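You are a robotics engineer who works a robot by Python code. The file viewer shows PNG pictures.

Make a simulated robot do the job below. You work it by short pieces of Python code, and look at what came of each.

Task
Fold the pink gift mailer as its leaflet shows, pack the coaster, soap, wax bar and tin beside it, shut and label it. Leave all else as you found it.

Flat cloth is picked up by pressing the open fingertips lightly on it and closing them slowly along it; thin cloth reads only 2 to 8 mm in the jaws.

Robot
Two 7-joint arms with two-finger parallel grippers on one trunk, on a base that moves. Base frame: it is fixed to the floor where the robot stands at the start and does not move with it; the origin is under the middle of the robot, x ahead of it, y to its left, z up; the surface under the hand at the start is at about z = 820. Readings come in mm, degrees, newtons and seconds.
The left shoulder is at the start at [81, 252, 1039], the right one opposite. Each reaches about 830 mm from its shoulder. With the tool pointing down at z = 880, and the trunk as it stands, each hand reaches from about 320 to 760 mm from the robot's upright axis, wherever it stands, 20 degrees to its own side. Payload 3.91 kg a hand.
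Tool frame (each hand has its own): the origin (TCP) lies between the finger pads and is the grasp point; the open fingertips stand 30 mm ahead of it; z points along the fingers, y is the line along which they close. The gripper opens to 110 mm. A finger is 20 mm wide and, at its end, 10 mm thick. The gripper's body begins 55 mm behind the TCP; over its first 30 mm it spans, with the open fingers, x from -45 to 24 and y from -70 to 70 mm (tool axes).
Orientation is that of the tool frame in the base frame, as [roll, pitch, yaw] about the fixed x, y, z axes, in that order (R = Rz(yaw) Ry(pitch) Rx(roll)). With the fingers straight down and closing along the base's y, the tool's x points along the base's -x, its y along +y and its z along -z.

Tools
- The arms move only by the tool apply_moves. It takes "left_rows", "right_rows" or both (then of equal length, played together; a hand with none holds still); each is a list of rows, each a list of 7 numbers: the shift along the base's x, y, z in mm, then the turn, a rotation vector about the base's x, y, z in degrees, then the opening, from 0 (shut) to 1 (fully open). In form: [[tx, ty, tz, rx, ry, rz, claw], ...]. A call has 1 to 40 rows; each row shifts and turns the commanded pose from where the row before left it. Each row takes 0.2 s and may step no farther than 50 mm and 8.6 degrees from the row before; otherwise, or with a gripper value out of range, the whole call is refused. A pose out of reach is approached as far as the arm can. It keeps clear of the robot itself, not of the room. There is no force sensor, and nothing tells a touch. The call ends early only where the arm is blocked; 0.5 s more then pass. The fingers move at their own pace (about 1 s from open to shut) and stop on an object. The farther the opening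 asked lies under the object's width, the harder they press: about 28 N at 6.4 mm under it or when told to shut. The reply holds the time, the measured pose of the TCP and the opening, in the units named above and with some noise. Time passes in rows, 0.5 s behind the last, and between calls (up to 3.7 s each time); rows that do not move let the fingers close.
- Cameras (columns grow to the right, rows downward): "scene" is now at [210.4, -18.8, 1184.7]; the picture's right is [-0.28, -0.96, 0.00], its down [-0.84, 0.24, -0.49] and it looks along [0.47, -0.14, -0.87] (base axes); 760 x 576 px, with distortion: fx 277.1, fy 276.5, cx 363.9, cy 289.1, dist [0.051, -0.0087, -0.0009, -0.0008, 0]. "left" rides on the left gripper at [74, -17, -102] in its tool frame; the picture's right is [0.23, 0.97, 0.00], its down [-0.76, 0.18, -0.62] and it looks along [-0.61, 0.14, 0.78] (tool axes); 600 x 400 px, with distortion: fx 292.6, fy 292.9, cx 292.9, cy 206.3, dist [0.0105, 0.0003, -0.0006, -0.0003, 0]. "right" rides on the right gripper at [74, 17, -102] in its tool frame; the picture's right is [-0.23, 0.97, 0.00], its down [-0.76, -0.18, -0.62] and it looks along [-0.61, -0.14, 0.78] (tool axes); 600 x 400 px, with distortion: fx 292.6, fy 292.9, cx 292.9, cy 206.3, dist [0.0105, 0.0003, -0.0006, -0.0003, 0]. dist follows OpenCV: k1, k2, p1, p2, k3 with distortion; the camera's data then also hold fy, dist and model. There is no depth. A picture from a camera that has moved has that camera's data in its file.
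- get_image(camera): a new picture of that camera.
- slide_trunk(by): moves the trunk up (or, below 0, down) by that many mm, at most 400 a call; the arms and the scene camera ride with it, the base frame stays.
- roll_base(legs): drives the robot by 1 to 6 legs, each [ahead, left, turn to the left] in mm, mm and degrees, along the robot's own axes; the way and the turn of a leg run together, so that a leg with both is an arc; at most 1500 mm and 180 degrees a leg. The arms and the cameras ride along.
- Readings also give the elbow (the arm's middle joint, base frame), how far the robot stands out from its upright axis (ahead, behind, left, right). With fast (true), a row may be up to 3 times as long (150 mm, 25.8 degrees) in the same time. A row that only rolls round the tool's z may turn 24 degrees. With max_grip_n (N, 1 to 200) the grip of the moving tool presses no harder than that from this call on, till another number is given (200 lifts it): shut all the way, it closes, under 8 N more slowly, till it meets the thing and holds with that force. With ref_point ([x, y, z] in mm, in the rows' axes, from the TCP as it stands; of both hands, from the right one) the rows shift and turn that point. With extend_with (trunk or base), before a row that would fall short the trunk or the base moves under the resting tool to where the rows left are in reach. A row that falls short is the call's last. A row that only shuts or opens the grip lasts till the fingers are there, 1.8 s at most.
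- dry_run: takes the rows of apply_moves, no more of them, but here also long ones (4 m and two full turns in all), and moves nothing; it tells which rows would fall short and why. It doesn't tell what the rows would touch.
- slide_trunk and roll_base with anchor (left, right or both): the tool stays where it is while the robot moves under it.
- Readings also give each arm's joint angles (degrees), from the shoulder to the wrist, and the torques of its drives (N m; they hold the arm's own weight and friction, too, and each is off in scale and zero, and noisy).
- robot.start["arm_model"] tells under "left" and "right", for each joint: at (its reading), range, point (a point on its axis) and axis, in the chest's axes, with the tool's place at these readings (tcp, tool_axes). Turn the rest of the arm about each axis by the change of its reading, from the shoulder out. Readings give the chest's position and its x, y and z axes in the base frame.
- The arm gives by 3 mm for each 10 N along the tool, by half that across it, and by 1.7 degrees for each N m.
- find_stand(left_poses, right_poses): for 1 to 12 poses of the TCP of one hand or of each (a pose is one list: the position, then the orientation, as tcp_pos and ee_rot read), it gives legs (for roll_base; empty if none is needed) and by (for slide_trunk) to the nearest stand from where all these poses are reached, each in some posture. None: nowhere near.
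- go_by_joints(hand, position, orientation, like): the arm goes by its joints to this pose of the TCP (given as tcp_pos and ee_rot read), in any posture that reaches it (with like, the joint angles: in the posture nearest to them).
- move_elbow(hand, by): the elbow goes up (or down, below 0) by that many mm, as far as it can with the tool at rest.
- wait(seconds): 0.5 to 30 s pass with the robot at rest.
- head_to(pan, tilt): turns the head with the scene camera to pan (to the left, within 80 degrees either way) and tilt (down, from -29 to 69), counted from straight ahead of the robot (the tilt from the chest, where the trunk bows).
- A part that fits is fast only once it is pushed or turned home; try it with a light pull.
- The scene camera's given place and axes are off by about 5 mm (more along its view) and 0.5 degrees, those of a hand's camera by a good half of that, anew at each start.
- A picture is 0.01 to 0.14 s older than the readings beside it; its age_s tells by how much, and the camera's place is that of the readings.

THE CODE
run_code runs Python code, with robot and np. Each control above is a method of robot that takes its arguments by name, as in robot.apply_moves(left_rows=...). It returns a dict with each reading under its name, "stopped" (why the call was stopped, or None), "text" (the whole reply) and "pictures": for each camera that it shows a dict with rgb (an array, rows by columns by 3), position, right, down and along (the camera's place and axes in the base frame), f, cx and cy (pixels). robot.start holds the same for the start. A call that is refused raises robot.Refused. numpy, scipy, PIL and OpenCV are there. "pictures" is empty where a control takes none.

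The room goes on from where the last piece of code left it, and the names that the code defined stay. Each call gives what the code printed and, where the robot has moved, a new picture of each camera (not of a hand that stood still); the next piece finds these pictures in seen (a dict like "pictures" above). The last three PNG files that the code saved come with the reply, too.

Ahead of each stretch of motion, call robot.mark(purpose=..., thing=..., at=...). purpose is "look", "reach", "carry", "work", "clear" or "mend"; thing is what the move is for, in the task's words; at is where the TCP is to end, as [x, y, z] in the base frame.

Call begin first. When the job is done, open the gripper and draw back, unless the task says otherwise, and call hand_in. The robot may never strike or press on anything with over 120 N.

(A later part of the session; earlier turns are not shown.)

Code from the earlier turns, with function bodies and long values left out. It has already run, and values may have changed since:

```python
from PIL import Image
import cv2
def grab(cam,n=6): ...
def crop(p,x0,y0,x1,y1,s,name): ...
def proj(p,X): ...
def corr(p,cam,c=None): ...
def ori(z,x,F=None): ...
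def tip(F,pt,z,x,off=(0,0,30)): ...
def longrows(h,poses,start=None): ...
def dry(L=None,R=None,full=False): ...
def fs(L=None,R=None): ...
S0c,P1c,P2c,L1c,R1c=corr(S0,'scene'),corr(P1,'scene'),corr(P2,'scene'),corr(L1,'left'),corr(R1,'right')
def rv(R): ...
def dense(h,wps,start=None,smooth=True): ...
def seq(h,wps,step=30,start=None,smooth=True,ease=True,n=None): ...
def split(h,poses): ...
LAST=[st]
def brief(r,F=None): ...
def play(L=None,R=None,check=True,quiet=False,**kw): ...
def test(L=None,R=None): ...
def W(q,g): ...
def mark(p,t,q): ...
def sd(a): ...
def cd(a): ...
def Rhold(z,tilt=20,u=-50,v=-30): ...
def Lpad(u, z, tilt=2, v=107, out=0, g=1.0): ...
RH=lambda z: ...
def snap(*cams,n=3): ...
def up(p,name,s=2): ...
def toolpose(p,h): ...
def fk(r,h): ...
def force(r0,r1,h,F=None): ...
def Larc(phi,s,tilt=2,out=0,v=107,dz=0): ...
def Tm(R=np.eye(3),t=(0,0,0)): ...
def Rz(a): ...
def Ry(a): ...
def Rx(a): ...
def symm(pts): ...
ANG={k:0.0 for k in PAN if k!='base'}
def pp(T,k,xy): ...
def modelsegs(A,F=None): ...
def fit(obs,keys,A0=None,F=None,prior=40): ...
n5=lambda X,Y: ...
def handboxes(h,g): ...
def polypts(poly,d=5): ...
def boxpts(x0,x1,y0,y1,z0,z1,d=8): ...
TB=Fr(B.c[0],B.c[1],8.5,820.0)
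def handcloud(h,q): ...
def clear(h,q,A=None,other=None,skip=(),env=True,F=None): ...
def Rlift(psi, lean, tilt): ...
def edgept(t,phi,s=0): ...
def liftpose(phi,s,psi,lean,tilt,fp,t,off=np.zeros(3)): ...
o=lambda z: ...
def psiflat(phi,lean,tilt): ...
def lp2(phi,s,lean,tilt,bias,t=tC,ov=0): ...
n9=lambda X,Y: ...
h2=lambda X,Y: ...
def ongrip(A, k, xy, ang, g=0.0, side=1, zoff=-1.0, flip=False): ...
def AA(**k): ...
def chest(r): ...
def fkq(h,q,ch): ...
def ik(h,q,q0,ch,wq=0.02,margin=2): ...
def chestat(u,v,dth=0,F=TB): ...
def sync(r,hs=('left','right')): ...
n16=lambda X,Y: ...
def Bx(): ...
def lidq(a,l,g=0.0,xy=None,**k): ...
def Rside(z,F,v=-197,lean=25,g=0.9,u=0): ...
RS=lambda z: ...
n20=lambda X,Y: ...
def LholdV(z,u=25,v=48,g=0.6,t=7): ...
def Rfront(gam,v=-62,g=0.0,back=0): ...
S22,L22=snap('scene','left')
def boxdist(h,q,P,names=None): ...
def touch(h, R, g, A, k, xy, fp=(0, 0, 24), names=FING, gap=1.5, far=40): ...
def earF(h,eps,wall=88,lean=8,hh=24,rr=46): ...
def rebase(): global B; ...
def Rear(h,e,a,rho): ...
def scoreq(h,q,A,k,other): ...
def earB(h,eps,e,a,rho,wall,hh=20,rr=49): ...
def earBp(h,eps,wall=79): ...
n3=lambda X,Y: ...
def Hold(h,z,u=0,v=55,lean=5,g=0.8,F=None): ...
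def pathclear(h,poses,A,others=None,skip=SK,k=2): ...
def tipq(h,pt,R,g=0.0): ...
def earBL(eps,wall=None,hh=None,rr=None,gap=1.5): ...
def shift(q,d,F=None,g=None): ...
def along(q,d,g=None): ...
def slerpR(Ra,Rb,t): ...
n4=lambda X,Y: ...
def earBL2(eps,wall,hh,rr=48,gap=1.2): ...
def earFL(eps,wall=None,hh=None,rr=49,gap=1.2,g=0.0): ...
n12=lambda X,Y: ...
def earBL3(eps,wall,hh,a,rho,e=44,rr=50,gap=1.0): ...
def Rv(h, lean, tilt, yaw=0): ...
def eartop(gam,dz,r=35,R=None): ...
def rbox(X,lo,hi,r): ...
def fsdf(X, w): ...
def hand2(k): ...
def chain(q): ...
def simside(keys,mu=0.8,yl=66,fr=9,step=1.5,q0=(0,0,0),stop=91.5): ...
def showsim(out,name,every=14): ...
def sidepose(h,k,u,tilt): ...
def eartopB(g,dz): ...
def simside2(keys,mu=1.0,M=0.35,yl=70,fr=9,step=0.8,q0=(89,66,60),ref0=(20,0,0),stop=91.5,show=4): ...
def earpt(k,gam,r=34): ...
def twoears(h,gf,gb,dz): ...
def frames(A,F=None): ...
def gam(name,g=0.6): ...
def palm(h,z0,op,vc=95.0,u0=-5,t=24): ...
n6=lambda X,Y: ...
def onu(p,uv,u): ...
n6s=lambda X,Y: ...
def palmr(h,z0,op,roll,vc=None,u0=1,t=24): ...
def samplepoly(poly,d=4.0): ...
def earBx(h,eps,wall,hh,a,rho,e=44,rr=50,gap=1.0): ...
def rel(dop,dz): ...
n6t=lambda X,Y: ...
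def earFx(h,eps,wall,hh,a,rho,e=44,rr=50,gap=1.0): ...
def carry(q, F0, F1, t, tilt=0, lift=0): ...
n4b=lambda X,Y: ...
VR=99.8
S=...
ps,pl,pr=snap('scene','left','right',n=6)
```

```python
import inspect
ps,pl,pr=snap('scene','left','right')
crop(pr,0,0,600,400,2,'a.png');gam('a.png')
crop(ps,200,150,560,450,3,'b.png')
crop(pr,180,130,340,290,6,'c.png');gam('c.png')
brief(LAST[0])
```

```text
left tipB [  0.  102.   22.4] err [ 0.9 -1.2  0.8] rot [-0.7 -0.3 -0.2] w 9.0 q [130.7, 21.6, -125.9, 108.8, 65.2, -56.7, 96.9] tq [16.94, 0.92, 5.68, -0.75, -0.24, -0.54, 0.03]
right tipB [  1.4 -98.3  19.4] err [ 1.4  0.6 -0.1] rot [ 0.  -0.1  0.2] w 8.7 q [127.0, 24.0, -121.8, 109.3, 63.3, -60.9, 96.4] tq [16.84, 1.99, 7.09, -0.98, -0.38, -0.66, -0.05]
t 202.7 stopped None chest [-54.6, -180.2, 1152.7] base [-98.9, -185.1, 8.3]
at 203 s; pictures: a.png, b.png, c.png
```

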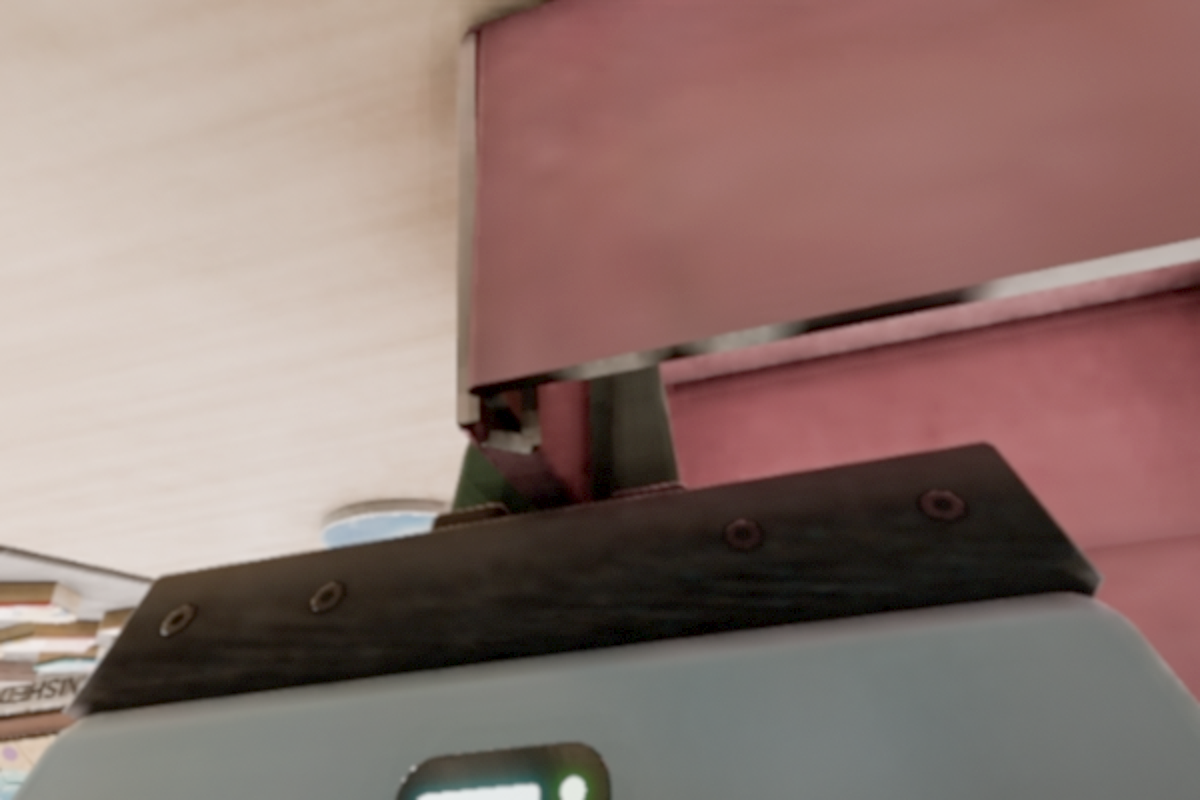

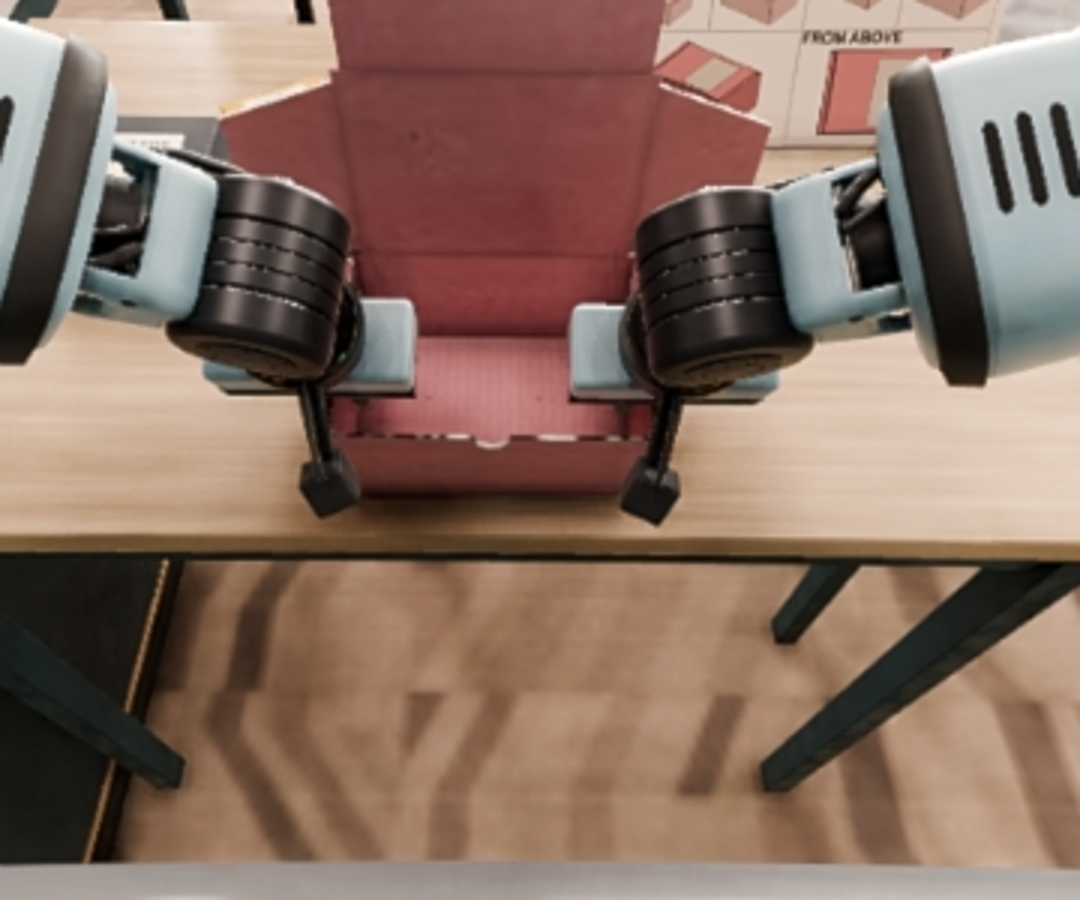

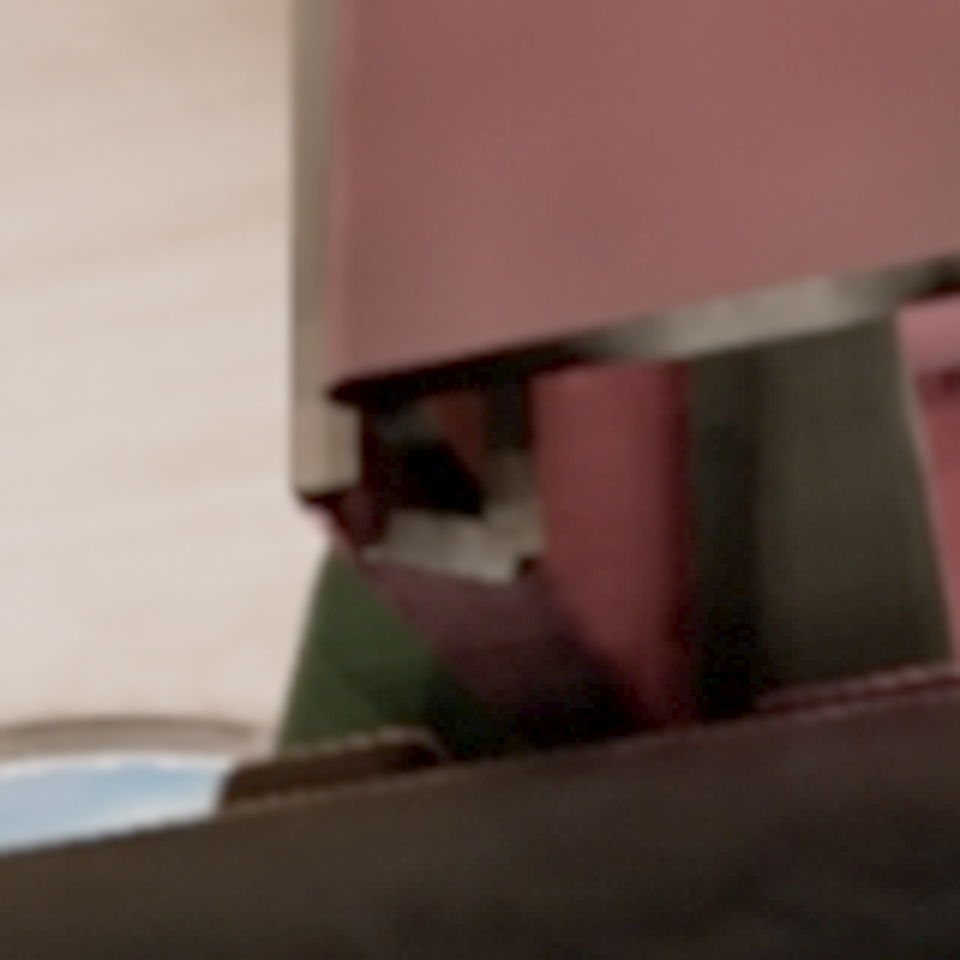

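```python
r0=LAST[0]
P=[palm('right',19,9.0,VR-0.8,u0=0)]+[palmr('right',z,9.0,ro,vc=VR-0.8,u0=0) for z,ro in((15,0.4),(11,0.8),(7,1.2),(3,1.2),(0,1.2))]
mark('work','mailer: right inner wall pressed home',P[-1])
r=play(R=P)
print(force(r0,r,'right'))
pr,=snap('right');crop(pr,180,130,340,290,6,'c.png');gam('c.png')
```

```text
left tipB [ -0.4 102.5  22.4] err [ 0.4 -0.8  0.8] rot [-0.7 -0.3 -0.2] w 9.0 q [130.4, 21.5, -126.0, 108.5, 65.2, -56.6, 96.8] tq [16.98, 0.65, 6.24, -0.24, 0.17, -0.36, -0.08]
right tipB [ -0.8 -98.3  11.2] err [-0.3  1.9 11.4] rot [0.5 1.  0.3] w 9.6 q [126.4, 22.9, -122.6, 107.7, 64.5, -60.2, 95.4] tq [6.97, 0.12, -0.23, -1.02, 0.24, 0.0, -0.13]
t 204.4 stopped None chest [-56.7, -180.6, 1154.5] base [-98.9, -185.1, 8.3]
[  6.    2.9 -25.8]
at 204 s; pictures: scene, right, c.png
```

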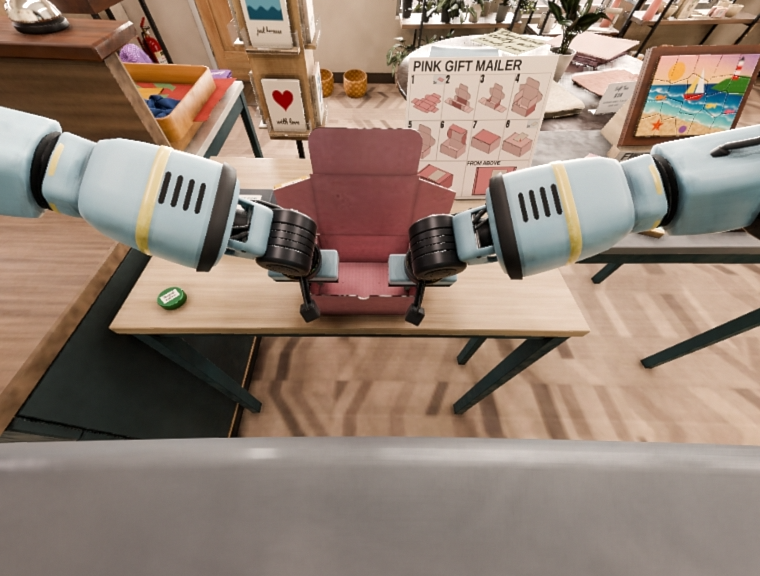

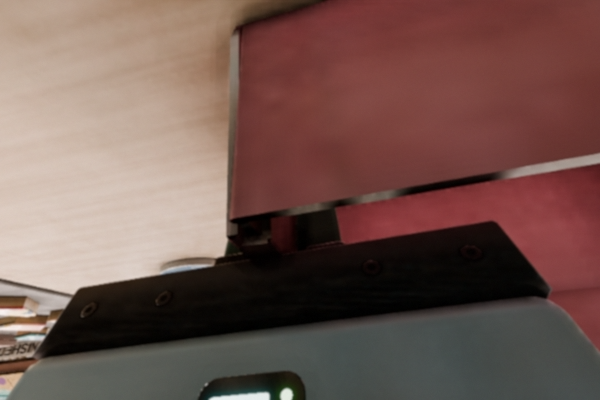

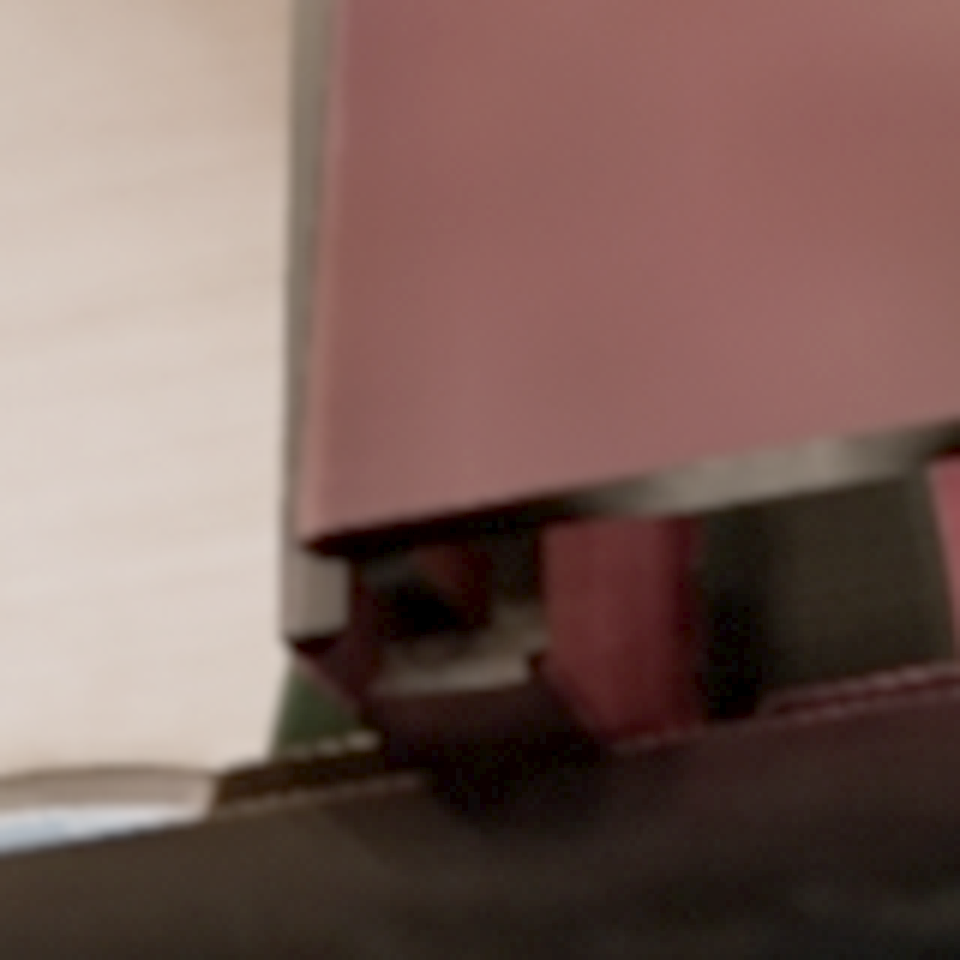

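```python
print(r['text'][:1500])
P=[palmr('right',-1.5,9.0,1.2,vc=VR-0.8,u0=0),palmr('right',7,9.0,0.6,vc=VR-0.8,u0=0),palm('right',14,12,VR-0.8,u0=0),palm('right',21,18,VR-0.8,u0=0),palm('right',23,24,VR-0.8,u0=0)]
mark('work','mailer: right inner wall pressed home, then eased off',P[-1])
r=play(R=P)
pr,=snap('right');crop(pr,180,130,340,290,6,'c.png');gam('c.png')
```

```text
time: 204.4
left_tcp_pos: [401.4, -12.9, 869.7]
left_ee_rot: [-180.0, 24.3, -172.4]
left_gripper_width: 9.0
left_joint angles: [130.4, 21.5, -126.0, 108.5, 65.2, -56.6, 96.8]
left_joint torques: [16.98, 0.65, 6.24, -0.24, 0.17, -0.36, -0.08]
left_elbow: [220.2, 215.6, 1207.2]
right_tcp_pos: [428.2, -211.6, 858.8]
right_ee_rot: [-179.2, 23.0, -171.8]
right_gripper_width: 9.6
right_joint angles: [126.4, 22.9, -122.6, 107.7, 64.5, -60.2, 95.4]
right_joint torques: [6.97, 0.12, -0.23, -1.02, 0.24, 0.0, -0.13]
right_elbow: [327.0, -485.9, 1185.2]
right joints allow a turn about the tool's z of: [160.0, -280.0]
trunk travel left (down, up): [-408.0, 106.0]
robot x, y, heading: [-98.9, -185.1, 8.3]
stands out: [541.0, 289.0, 424.0, 430.0]
chest position: [-56.7, -180.6, 1154.5]
chest axes: [[0.8897, 0.1313, -0.4372], [-0.146, 0.9893, 0.0], [0.4325, 0.0638, 0.8993]]
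head pan, tilt: [-0.1, 54.9]
left tipB [  0.9 103.6  21.2] err [ 1.8  0.3 -0.3] rot [-0.5 -0.2 -0.3] w 9.0 q [130.6, 21.6, -126.1, 108.7, 65.2, -56.7, 96.7] tq [17.12, -0.06, 6.52, -0.56, -0.3, -0.04, 0.12]
right tipB [ -0.8 -98.9  21.8] err [-0.8  0.1 -1.2] rot [-0.1  0.1  0.1] w 23.7 q [127.3, 24.0, -121.7, 109.4, 63.8, -61.2, 96.4] tq [17.55, 0.46, 8.0, -1.1, -0.5, -0.02, -0.06]
t 205.7 stopped None chest [-55.6, -179.9, 1151.9] base [-98.9, -185.1, 8.3]
at 206 s; pictures: scene, right, c.png
```

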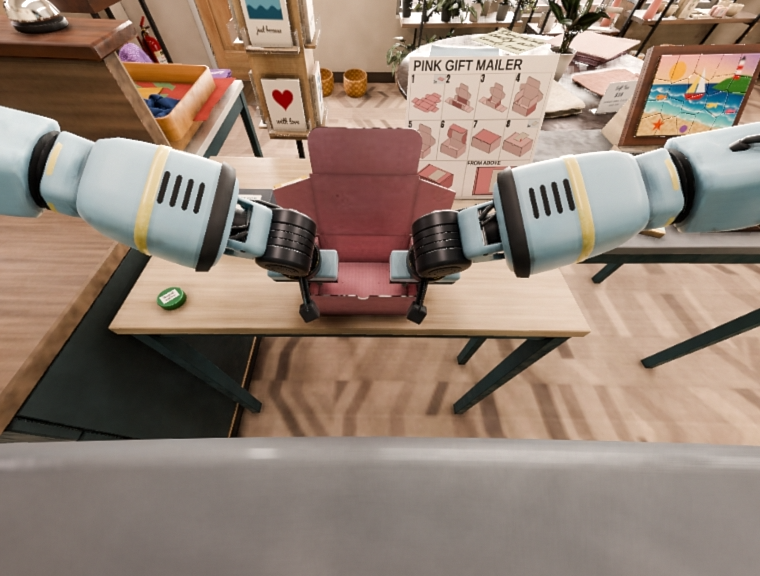

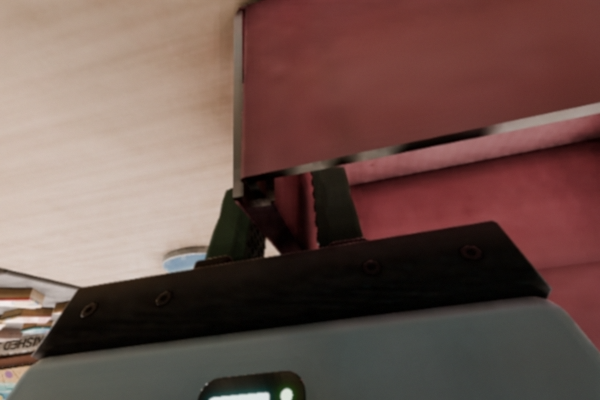

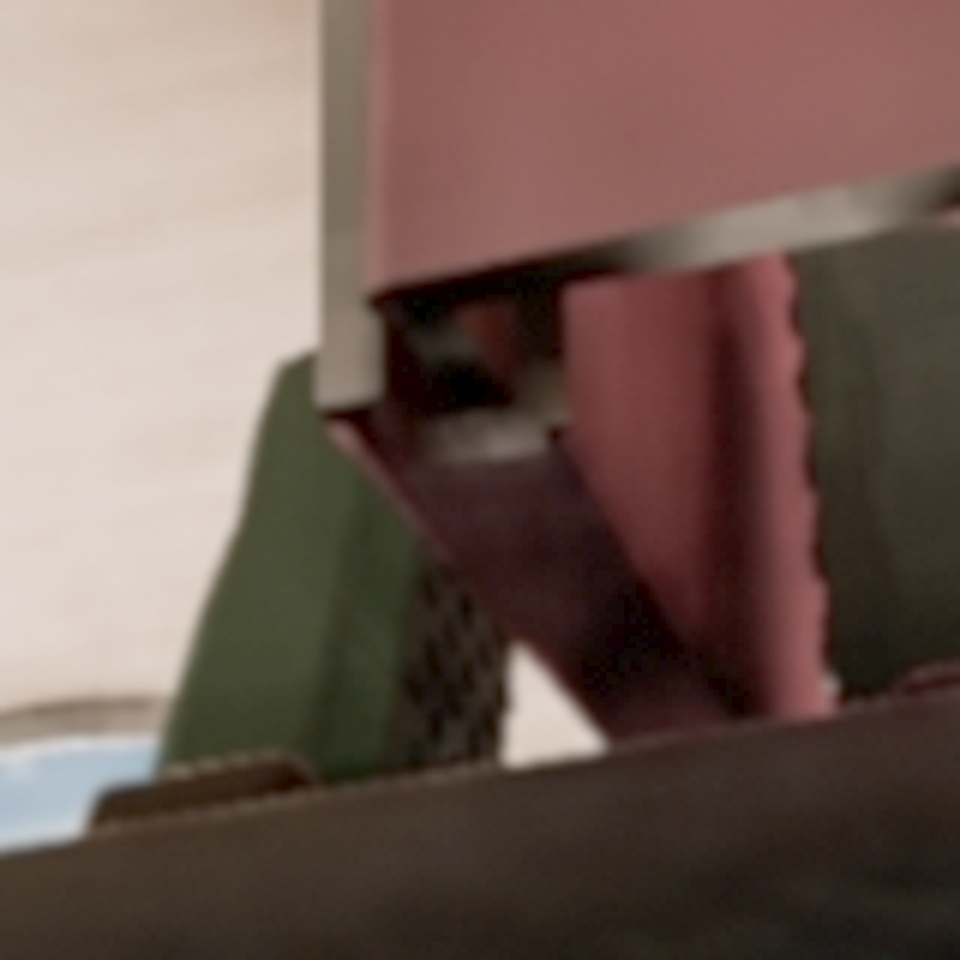

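```python
ANG.update(oR=89,sR=85,iR=95.5)
pics={k:v for k,v in list(globals().items()) if isinstance(v,dict) and 'rgb' in v}
for k,v in pics.items(): print(k,v['rgb'].shape,np.round(TB.l(np.array(v['position']))),np.round(np.array(v['along'])@TB.R,2))
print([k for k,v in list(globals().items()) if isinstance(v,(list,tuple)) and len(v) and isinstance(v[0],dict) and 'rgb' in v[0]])
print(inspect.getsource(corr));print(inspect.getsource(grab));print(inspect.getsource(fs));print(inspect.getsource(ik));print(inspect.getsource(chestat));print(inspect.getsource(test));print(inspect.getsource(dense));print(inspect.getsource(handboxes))
p0=robot.start['pictures']['scene'];crop(p0,0,0,760,576,2,'a.png')
```

```text
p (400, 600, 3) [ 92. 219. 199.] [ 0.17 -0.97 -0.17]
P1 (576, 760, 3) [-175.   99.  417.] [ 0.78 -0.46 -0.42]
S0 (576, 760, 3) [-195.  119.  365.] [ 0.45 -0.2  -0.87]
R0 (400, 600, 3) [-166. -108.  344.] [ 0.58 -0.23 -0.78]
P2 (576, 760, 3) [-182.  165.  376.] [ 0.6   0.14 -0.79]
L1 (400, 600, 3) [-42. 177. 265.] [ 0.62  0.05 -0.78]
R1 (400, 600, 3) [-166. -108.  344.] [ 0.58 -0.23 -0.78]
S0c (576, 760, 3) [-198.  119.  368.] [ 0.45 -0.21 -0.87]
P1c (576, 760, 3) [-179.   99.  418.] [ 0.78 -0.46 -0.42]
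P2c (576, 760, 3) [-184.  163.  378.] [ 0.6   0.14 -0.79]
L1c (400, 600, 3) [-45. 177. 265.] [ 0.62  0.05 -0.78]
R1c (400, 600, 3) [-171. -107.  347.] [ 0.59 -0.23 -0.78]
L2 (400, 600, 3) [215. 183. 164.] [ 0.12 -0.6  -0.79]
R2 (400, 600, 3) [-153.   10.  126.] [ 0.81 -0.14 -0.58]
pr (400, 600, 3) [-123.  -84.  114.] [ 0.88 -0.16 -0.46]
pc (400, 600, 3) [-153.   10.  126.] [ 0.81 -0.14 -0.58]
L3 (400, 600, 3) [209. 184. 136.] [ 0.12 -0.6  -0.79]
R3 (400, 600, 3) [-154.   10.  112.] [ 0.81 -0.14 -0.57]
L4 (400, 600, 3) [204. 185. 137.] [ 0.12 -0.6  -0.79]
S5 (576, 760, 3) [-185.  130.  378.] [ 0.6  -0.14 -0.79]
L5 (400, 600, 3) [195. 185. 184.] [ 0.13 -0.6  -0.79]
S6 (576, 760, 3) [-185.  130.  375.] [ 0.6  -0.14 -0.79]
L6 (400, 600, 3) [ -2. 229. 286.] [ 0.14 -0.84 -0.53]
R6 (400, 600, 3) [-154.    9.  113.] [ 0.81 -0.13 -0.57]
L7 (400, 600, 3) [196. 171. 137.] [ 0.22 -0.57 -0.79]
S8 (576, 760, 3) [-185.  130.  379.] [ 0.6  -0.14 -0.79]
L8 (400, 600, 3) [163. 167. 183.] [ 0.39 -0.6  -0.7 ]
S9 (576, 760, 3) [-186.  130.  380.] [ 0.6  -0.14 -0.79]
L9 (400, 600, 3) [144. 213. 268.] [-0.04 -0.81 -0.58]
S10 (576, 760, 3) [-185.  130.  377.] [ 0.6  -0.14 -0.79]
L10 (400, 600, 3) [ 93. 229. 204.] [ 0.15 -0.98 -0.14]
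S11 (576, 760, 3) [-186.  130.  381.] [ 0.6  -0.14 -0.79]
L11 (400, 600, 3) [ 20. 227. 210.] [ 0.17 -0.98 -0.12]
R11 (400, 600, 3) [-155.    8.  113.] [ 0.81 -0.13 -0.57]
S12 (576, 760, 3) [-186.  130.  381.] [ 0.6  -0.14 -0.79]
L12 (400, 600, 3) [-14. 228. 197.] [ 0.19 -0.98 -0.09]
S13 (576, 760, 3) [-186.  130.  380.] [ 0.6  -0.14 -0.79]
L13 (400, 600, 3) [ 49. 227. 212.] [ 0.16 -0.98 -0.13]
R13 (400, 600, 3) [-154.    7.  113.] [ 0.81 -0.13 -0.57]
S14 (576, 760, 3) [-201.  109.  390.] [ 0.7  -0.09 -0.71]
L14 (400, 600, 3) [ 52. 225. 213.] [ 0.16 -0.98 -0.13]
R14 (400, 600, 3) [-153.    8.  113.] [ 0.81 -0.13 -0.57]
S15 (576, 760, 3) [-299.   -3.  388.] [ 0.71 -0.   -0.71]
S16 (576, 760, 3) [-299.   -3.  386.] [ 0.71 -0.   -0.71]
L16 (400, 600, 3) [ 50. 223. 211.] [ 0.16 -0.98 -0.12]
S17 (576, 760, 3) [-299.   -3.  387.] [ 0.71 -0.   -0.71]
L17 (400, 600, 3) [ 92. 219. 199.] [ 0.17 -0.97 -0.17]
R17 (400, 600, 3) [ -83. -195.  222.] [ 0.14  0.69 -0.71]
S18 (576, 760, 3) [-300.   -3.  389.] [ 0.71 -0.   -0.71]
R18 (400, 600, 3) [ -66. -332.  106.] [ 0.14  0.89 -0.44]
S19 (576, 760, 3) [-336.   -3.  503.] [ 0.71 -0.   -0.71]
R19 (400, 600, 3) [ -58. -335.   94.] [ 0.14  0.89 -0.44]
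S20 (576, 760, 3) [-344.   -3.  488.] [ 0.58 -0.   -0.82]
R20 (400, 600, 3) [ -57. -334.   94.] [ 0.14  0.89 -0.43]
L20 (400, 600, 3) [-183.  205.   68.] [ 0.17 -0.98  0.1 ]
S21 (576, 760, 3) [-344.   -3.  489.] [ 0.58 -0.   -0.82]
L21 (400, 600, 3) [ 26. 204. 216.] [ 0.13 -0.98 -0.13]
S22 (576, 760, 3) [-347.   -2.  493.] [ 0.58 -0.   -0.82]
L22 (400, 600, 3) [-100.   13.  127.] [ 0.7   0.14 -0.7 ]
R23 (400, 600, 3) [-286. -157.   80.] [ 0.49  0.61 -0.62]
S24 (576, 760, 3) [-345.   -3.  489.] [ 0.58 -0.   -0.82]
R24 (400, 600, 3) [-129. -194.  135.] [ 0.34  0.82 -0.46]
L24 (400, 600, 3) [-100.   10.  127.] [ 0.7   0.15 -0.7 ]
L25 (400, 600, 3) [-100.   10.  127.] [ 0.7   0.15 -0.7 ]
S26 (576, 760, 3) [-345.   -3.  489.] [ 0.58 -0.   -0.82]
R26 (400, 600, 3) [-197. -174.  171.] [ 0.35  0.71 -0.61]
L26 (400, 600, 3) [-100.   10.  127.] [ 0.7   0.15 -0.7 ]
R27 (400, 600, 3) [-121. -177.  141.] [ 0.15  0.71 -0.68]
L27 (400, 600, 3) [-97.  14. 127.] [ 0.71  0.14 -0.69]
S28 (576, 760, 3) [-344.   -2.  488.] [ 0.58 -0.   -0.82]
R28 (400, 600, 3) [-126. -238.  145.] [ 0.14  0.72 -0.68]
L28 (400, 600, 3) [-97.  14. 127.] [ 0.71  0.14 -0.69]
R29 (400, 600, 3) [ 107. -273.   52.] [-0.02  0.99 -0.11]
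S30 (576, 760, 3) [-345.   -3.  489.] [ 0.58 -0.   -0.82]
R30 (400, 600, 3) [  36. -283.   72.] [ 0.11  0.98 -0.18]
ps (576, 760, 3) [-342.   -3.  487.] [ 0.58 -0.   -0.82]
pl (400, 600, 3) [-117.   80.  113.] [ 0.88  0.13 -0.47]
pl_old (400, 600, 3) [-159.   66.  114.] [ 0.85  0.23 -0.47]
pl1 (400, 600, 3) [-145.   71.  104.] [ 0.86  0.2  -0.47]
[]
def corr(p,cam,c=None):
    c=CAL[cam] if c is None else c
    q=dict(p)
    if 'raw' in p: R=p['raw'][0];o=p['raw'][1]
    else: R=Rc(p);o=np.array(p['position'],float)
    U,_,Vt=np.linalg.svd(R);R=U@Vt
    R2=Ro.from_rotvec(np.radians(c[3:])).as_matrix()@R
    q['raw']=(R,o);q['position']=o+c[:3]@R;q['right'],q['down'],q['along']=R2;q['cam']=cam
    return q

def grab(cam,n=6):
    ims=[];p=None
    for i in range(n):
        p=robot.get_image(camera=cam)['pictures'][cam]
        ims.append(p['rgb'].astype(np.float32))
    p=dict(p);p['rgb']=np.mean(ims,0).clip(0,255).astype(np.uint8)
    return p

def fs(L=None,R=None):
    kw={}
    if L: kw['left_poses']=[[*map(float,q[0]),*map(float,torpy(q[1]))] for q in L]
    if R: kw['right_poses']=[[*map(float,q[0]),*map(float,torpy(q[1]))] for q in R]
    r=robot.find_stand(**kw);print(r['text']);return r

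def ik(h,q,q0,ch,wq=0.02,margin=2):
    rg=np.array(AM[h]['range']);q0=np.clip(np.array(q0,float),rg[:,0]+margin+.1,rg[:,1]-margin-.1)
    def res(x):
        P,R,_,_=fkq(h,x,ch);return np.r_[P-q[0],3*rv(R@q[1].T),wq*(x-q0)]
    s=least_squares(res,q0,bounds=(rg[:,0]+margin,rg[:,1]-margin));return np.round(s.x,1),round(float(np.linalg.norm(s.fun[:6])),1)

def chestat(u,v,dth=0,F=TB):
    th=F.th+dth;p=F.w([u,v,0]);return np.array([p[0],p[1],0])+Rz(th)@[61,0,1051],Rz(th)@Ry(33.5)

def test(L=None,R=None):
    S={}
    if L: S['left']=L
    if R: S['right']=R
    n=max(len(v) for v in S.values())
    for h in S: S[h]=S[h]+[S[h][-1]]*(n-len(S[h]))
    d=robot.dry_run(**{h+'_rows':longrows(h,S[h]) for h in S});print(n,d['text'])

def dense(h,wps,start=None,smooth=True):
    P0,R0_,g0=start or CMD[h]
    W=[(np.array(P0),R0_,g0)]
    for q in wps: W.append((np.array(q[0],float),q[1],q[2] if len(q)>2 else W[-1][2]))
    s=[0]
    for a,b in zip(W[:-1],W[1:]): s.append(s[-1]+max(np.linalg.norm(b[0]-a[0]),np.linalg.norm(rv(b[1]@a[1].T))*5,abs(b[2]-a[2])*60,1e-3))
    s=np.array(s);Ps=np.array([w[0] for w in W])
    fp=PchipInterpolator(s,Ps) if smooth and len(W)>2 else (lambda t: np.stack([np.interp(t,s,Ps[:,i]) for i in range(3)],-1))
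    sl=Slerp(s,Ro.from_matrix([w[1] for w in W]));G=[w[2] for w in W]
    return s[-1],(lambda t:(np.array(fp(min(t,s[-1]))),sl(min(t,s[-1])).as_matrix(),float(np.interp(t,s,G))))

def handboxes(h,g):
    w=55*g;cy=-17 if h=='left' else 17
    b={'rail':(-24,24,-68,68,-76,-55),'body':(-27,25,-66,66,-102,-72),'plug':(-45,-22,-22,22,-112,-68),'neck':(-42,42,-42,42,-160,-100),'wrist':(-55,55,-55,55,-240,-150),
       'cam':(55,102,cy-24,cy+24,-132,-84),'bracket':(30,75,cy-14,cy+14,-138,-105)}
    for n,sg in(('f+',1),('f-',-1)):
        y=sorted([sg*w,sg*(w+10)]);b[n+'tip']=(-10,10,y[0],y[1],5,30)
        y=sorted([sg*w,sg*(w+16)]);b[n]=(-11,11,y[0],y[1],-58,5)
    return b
at 206 s; pictures: a.png
```

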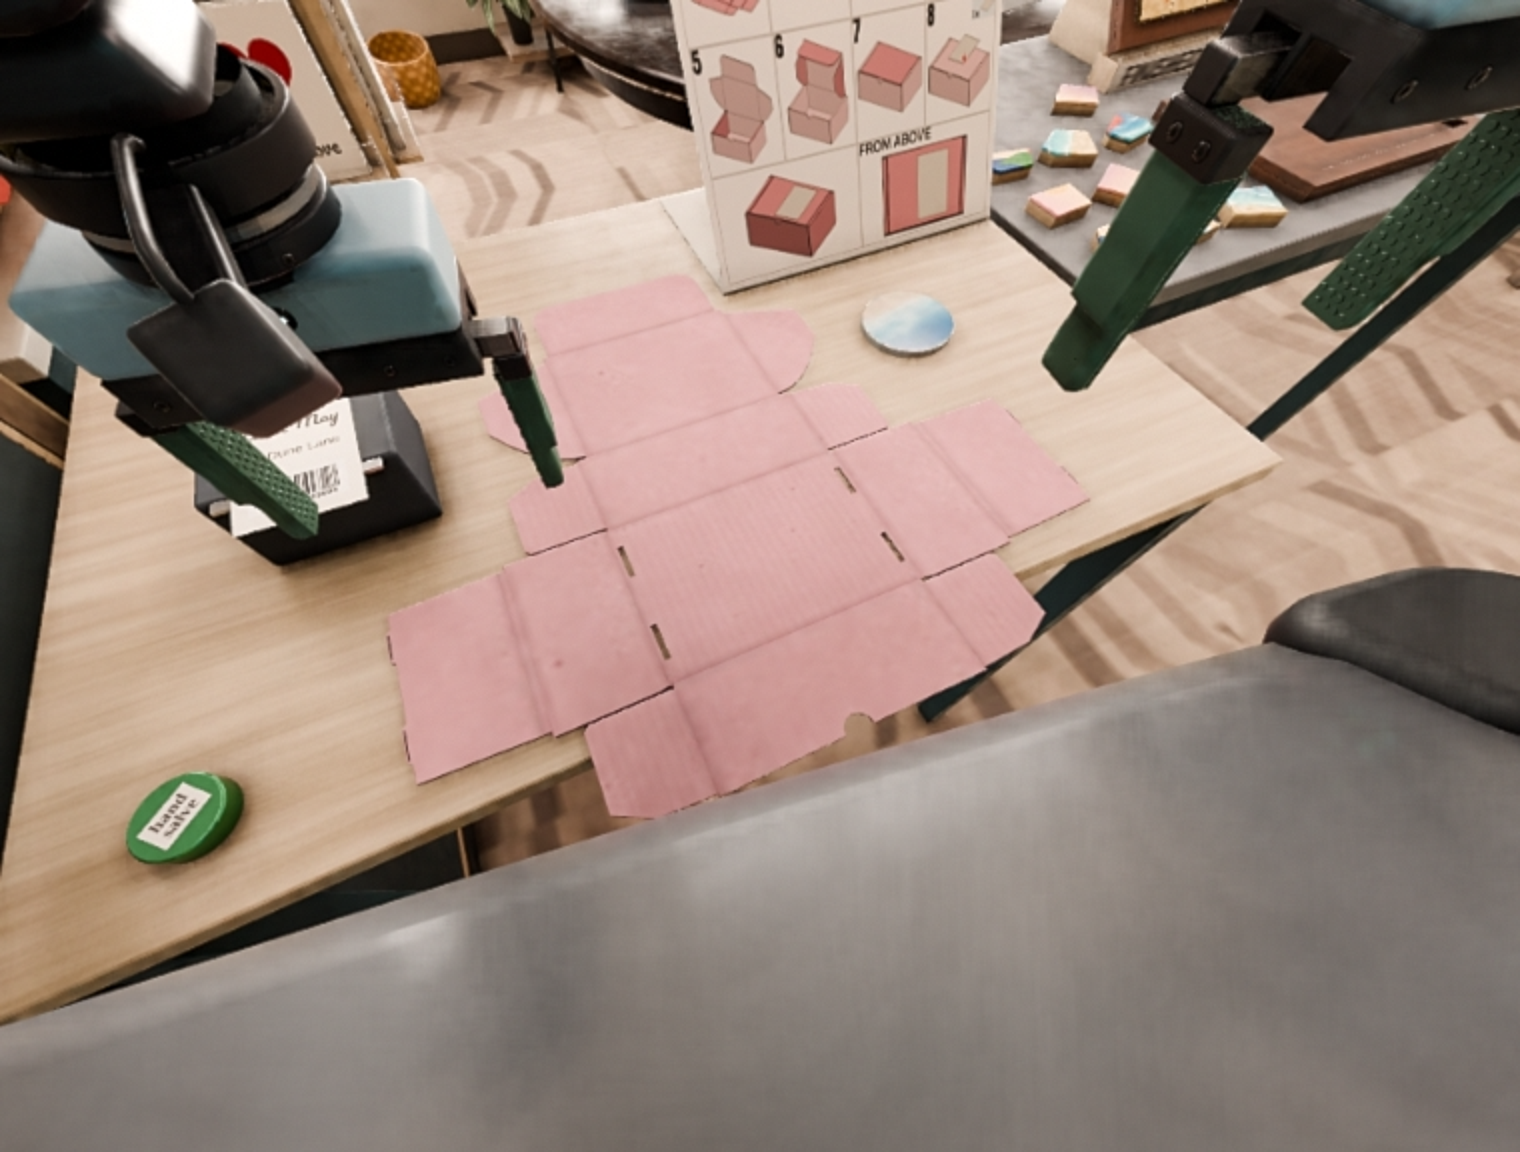

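```python
crop(P2c,0,0,760,576,2,'a.png');crop(L1c,0,0,600,400,2,'b.png');crop(S22,0,0,760,576,2,'c.png')
```

```text
at 206 s; pictures: a.png, b.png, c.png
```

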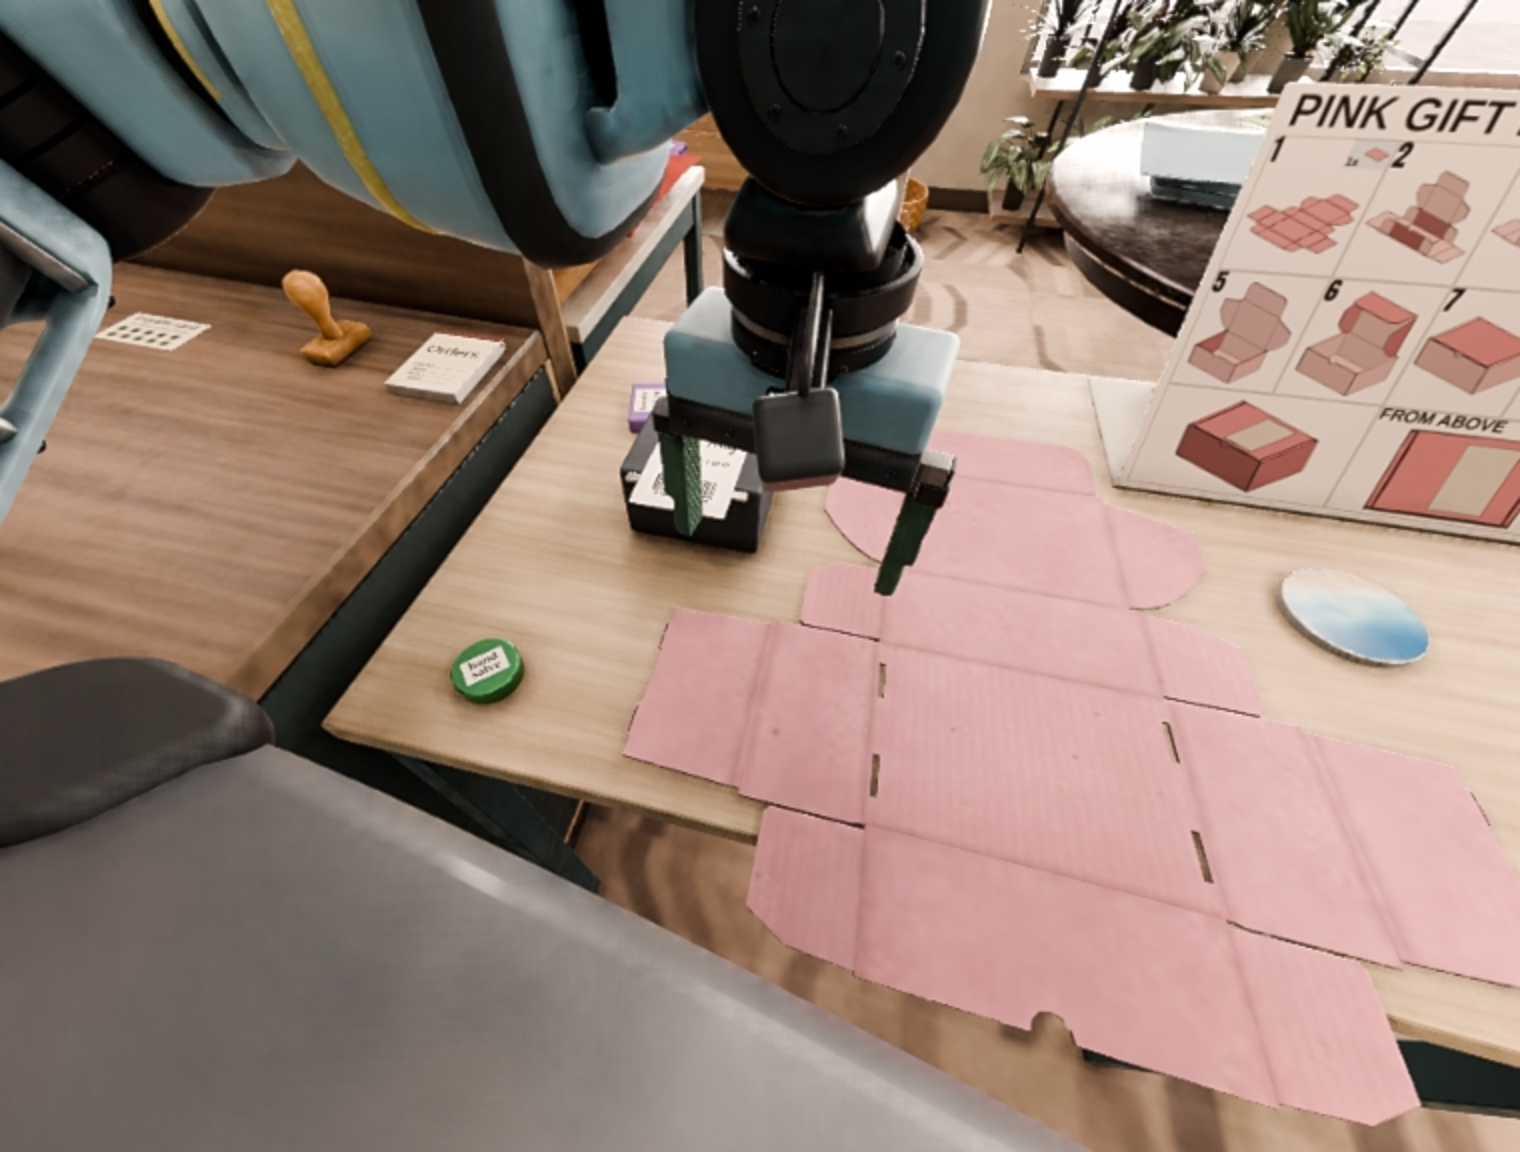

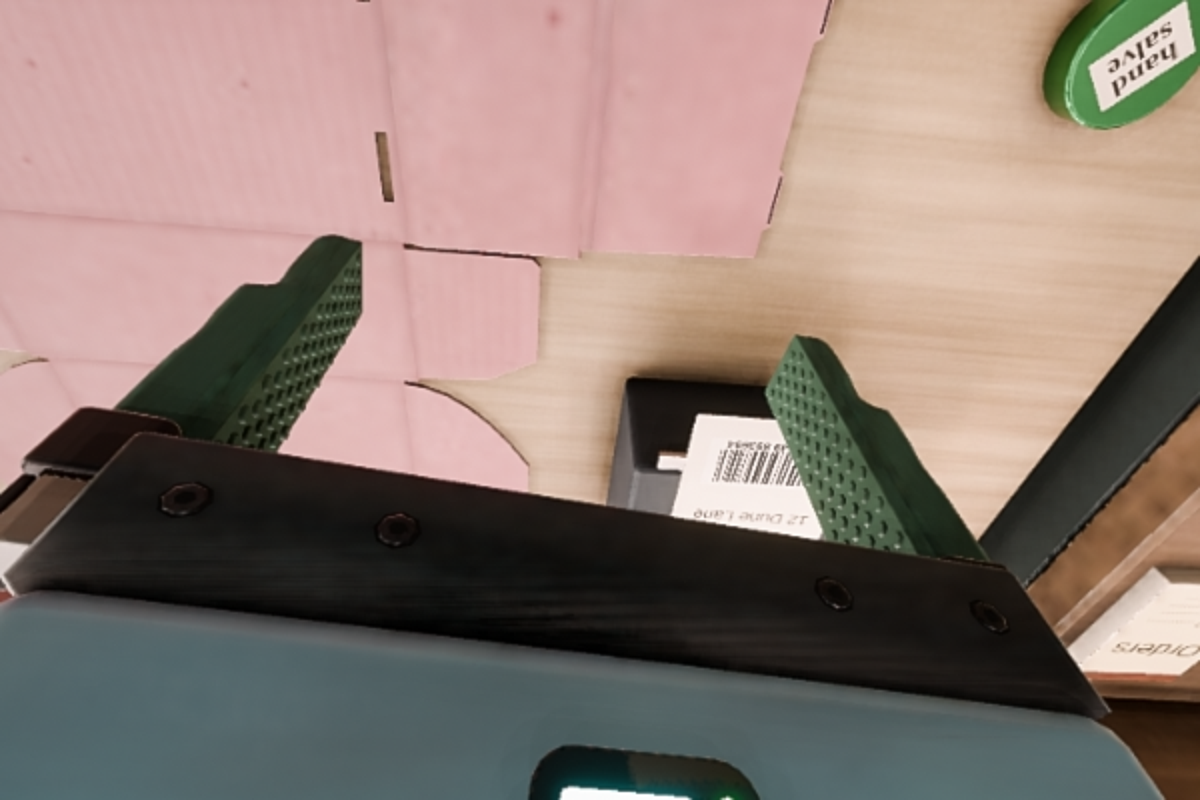

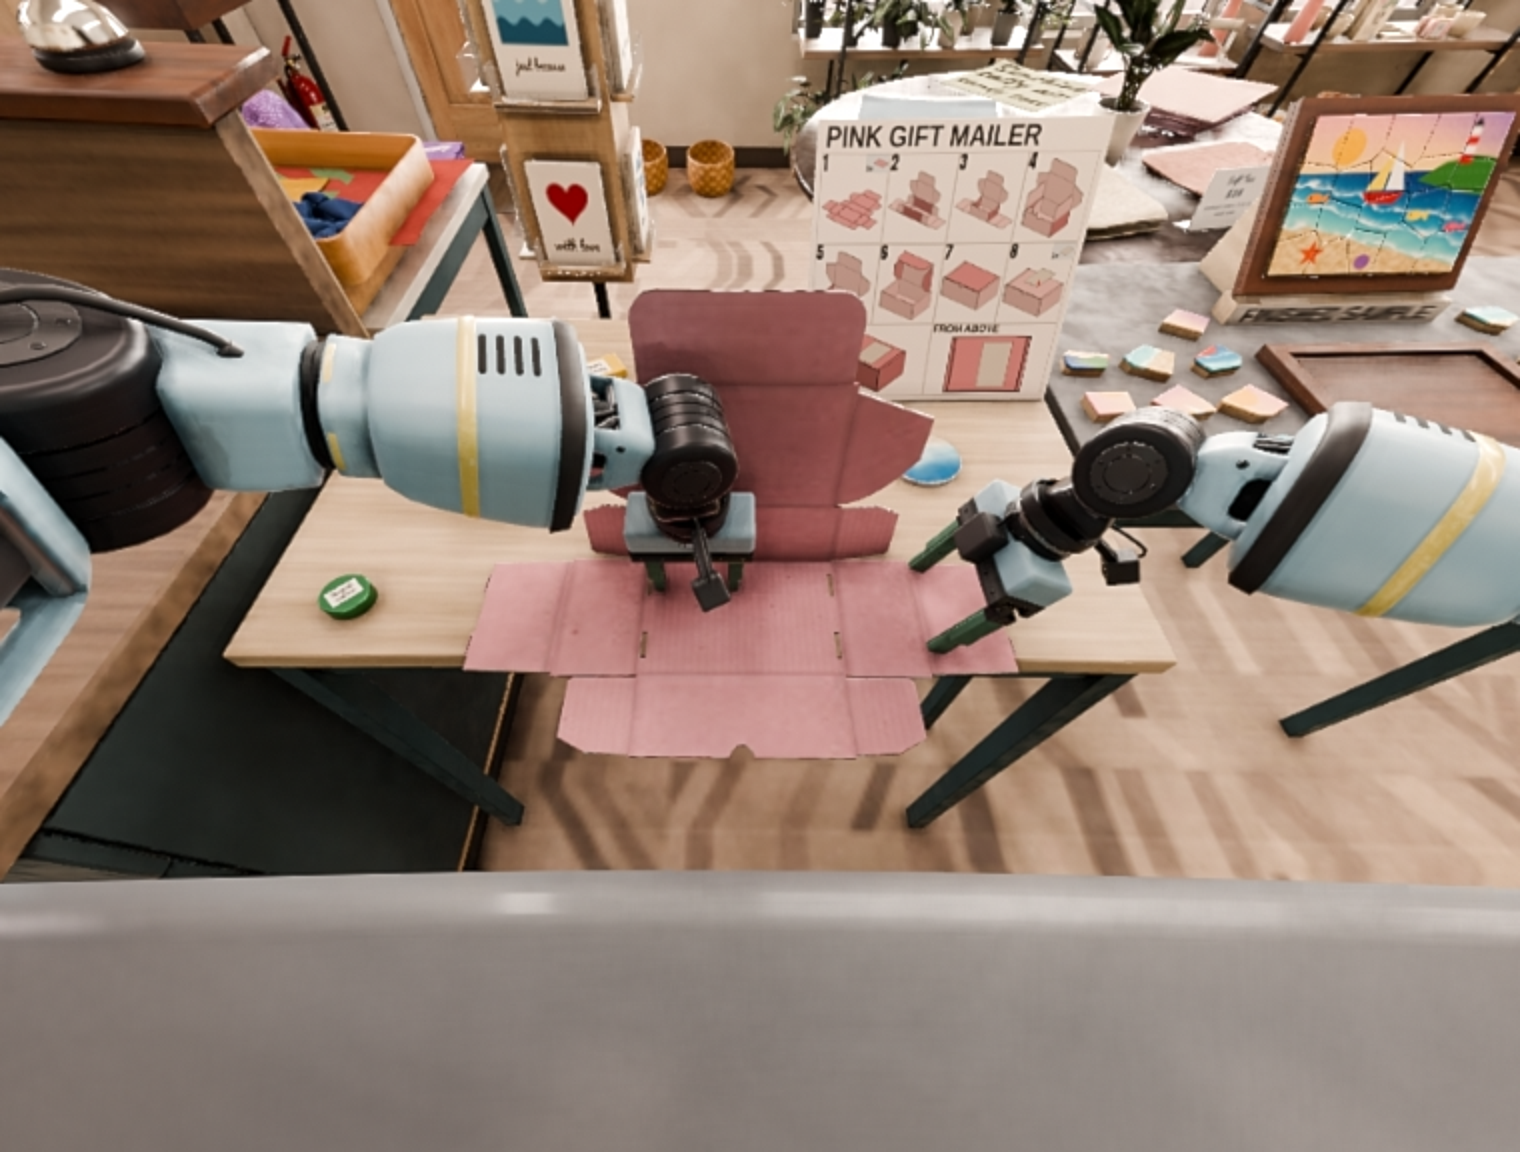

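```python
def sheet(names,pts,half=40,s=4,name='a.png',cols=5):
    tiles=[]
    for k in names:
        p=pics[k] if isinstance(k,str) else k
        for pt in pts:
            u=proj(p,np.array([TB.w(pt)]))[0]
            H_,W_=p['rgb'].shape[:2]
            if not(0<u[0]<W_ and 0<u[1]<H_): continue
            M=np.array([[s,0,-(u[0]-half)*s],[0,s,-(u[1]-half)*s]],float)
            t=cv2.warpAffine(p['rgb'],M,(2*half*s,2*half*s),flags=cv2.INTER_CUBIC)
            cv2.putText(t,k if isinstance(k,str) else '',(3,15),0,0.5,(255,255,0),1);tiles.append(t)
    while len(tiles)%cols: tiles.append(np.zeros_like(tiles[0]))
    Image.fromarray(np.vstack([np.hstack(tiles[i:i+cols]) for i in range(0,len(tiles),cols)])).save(name)
SN=[k for k in pics if k[0] in 'SP' and pics[k]['rgb'].shape[0]==576]
sheet(SN,[(320,270,10)],half=60,s=2,name='a.png',cols=6)
```

```text
at 206 s; pictures: a.png
```

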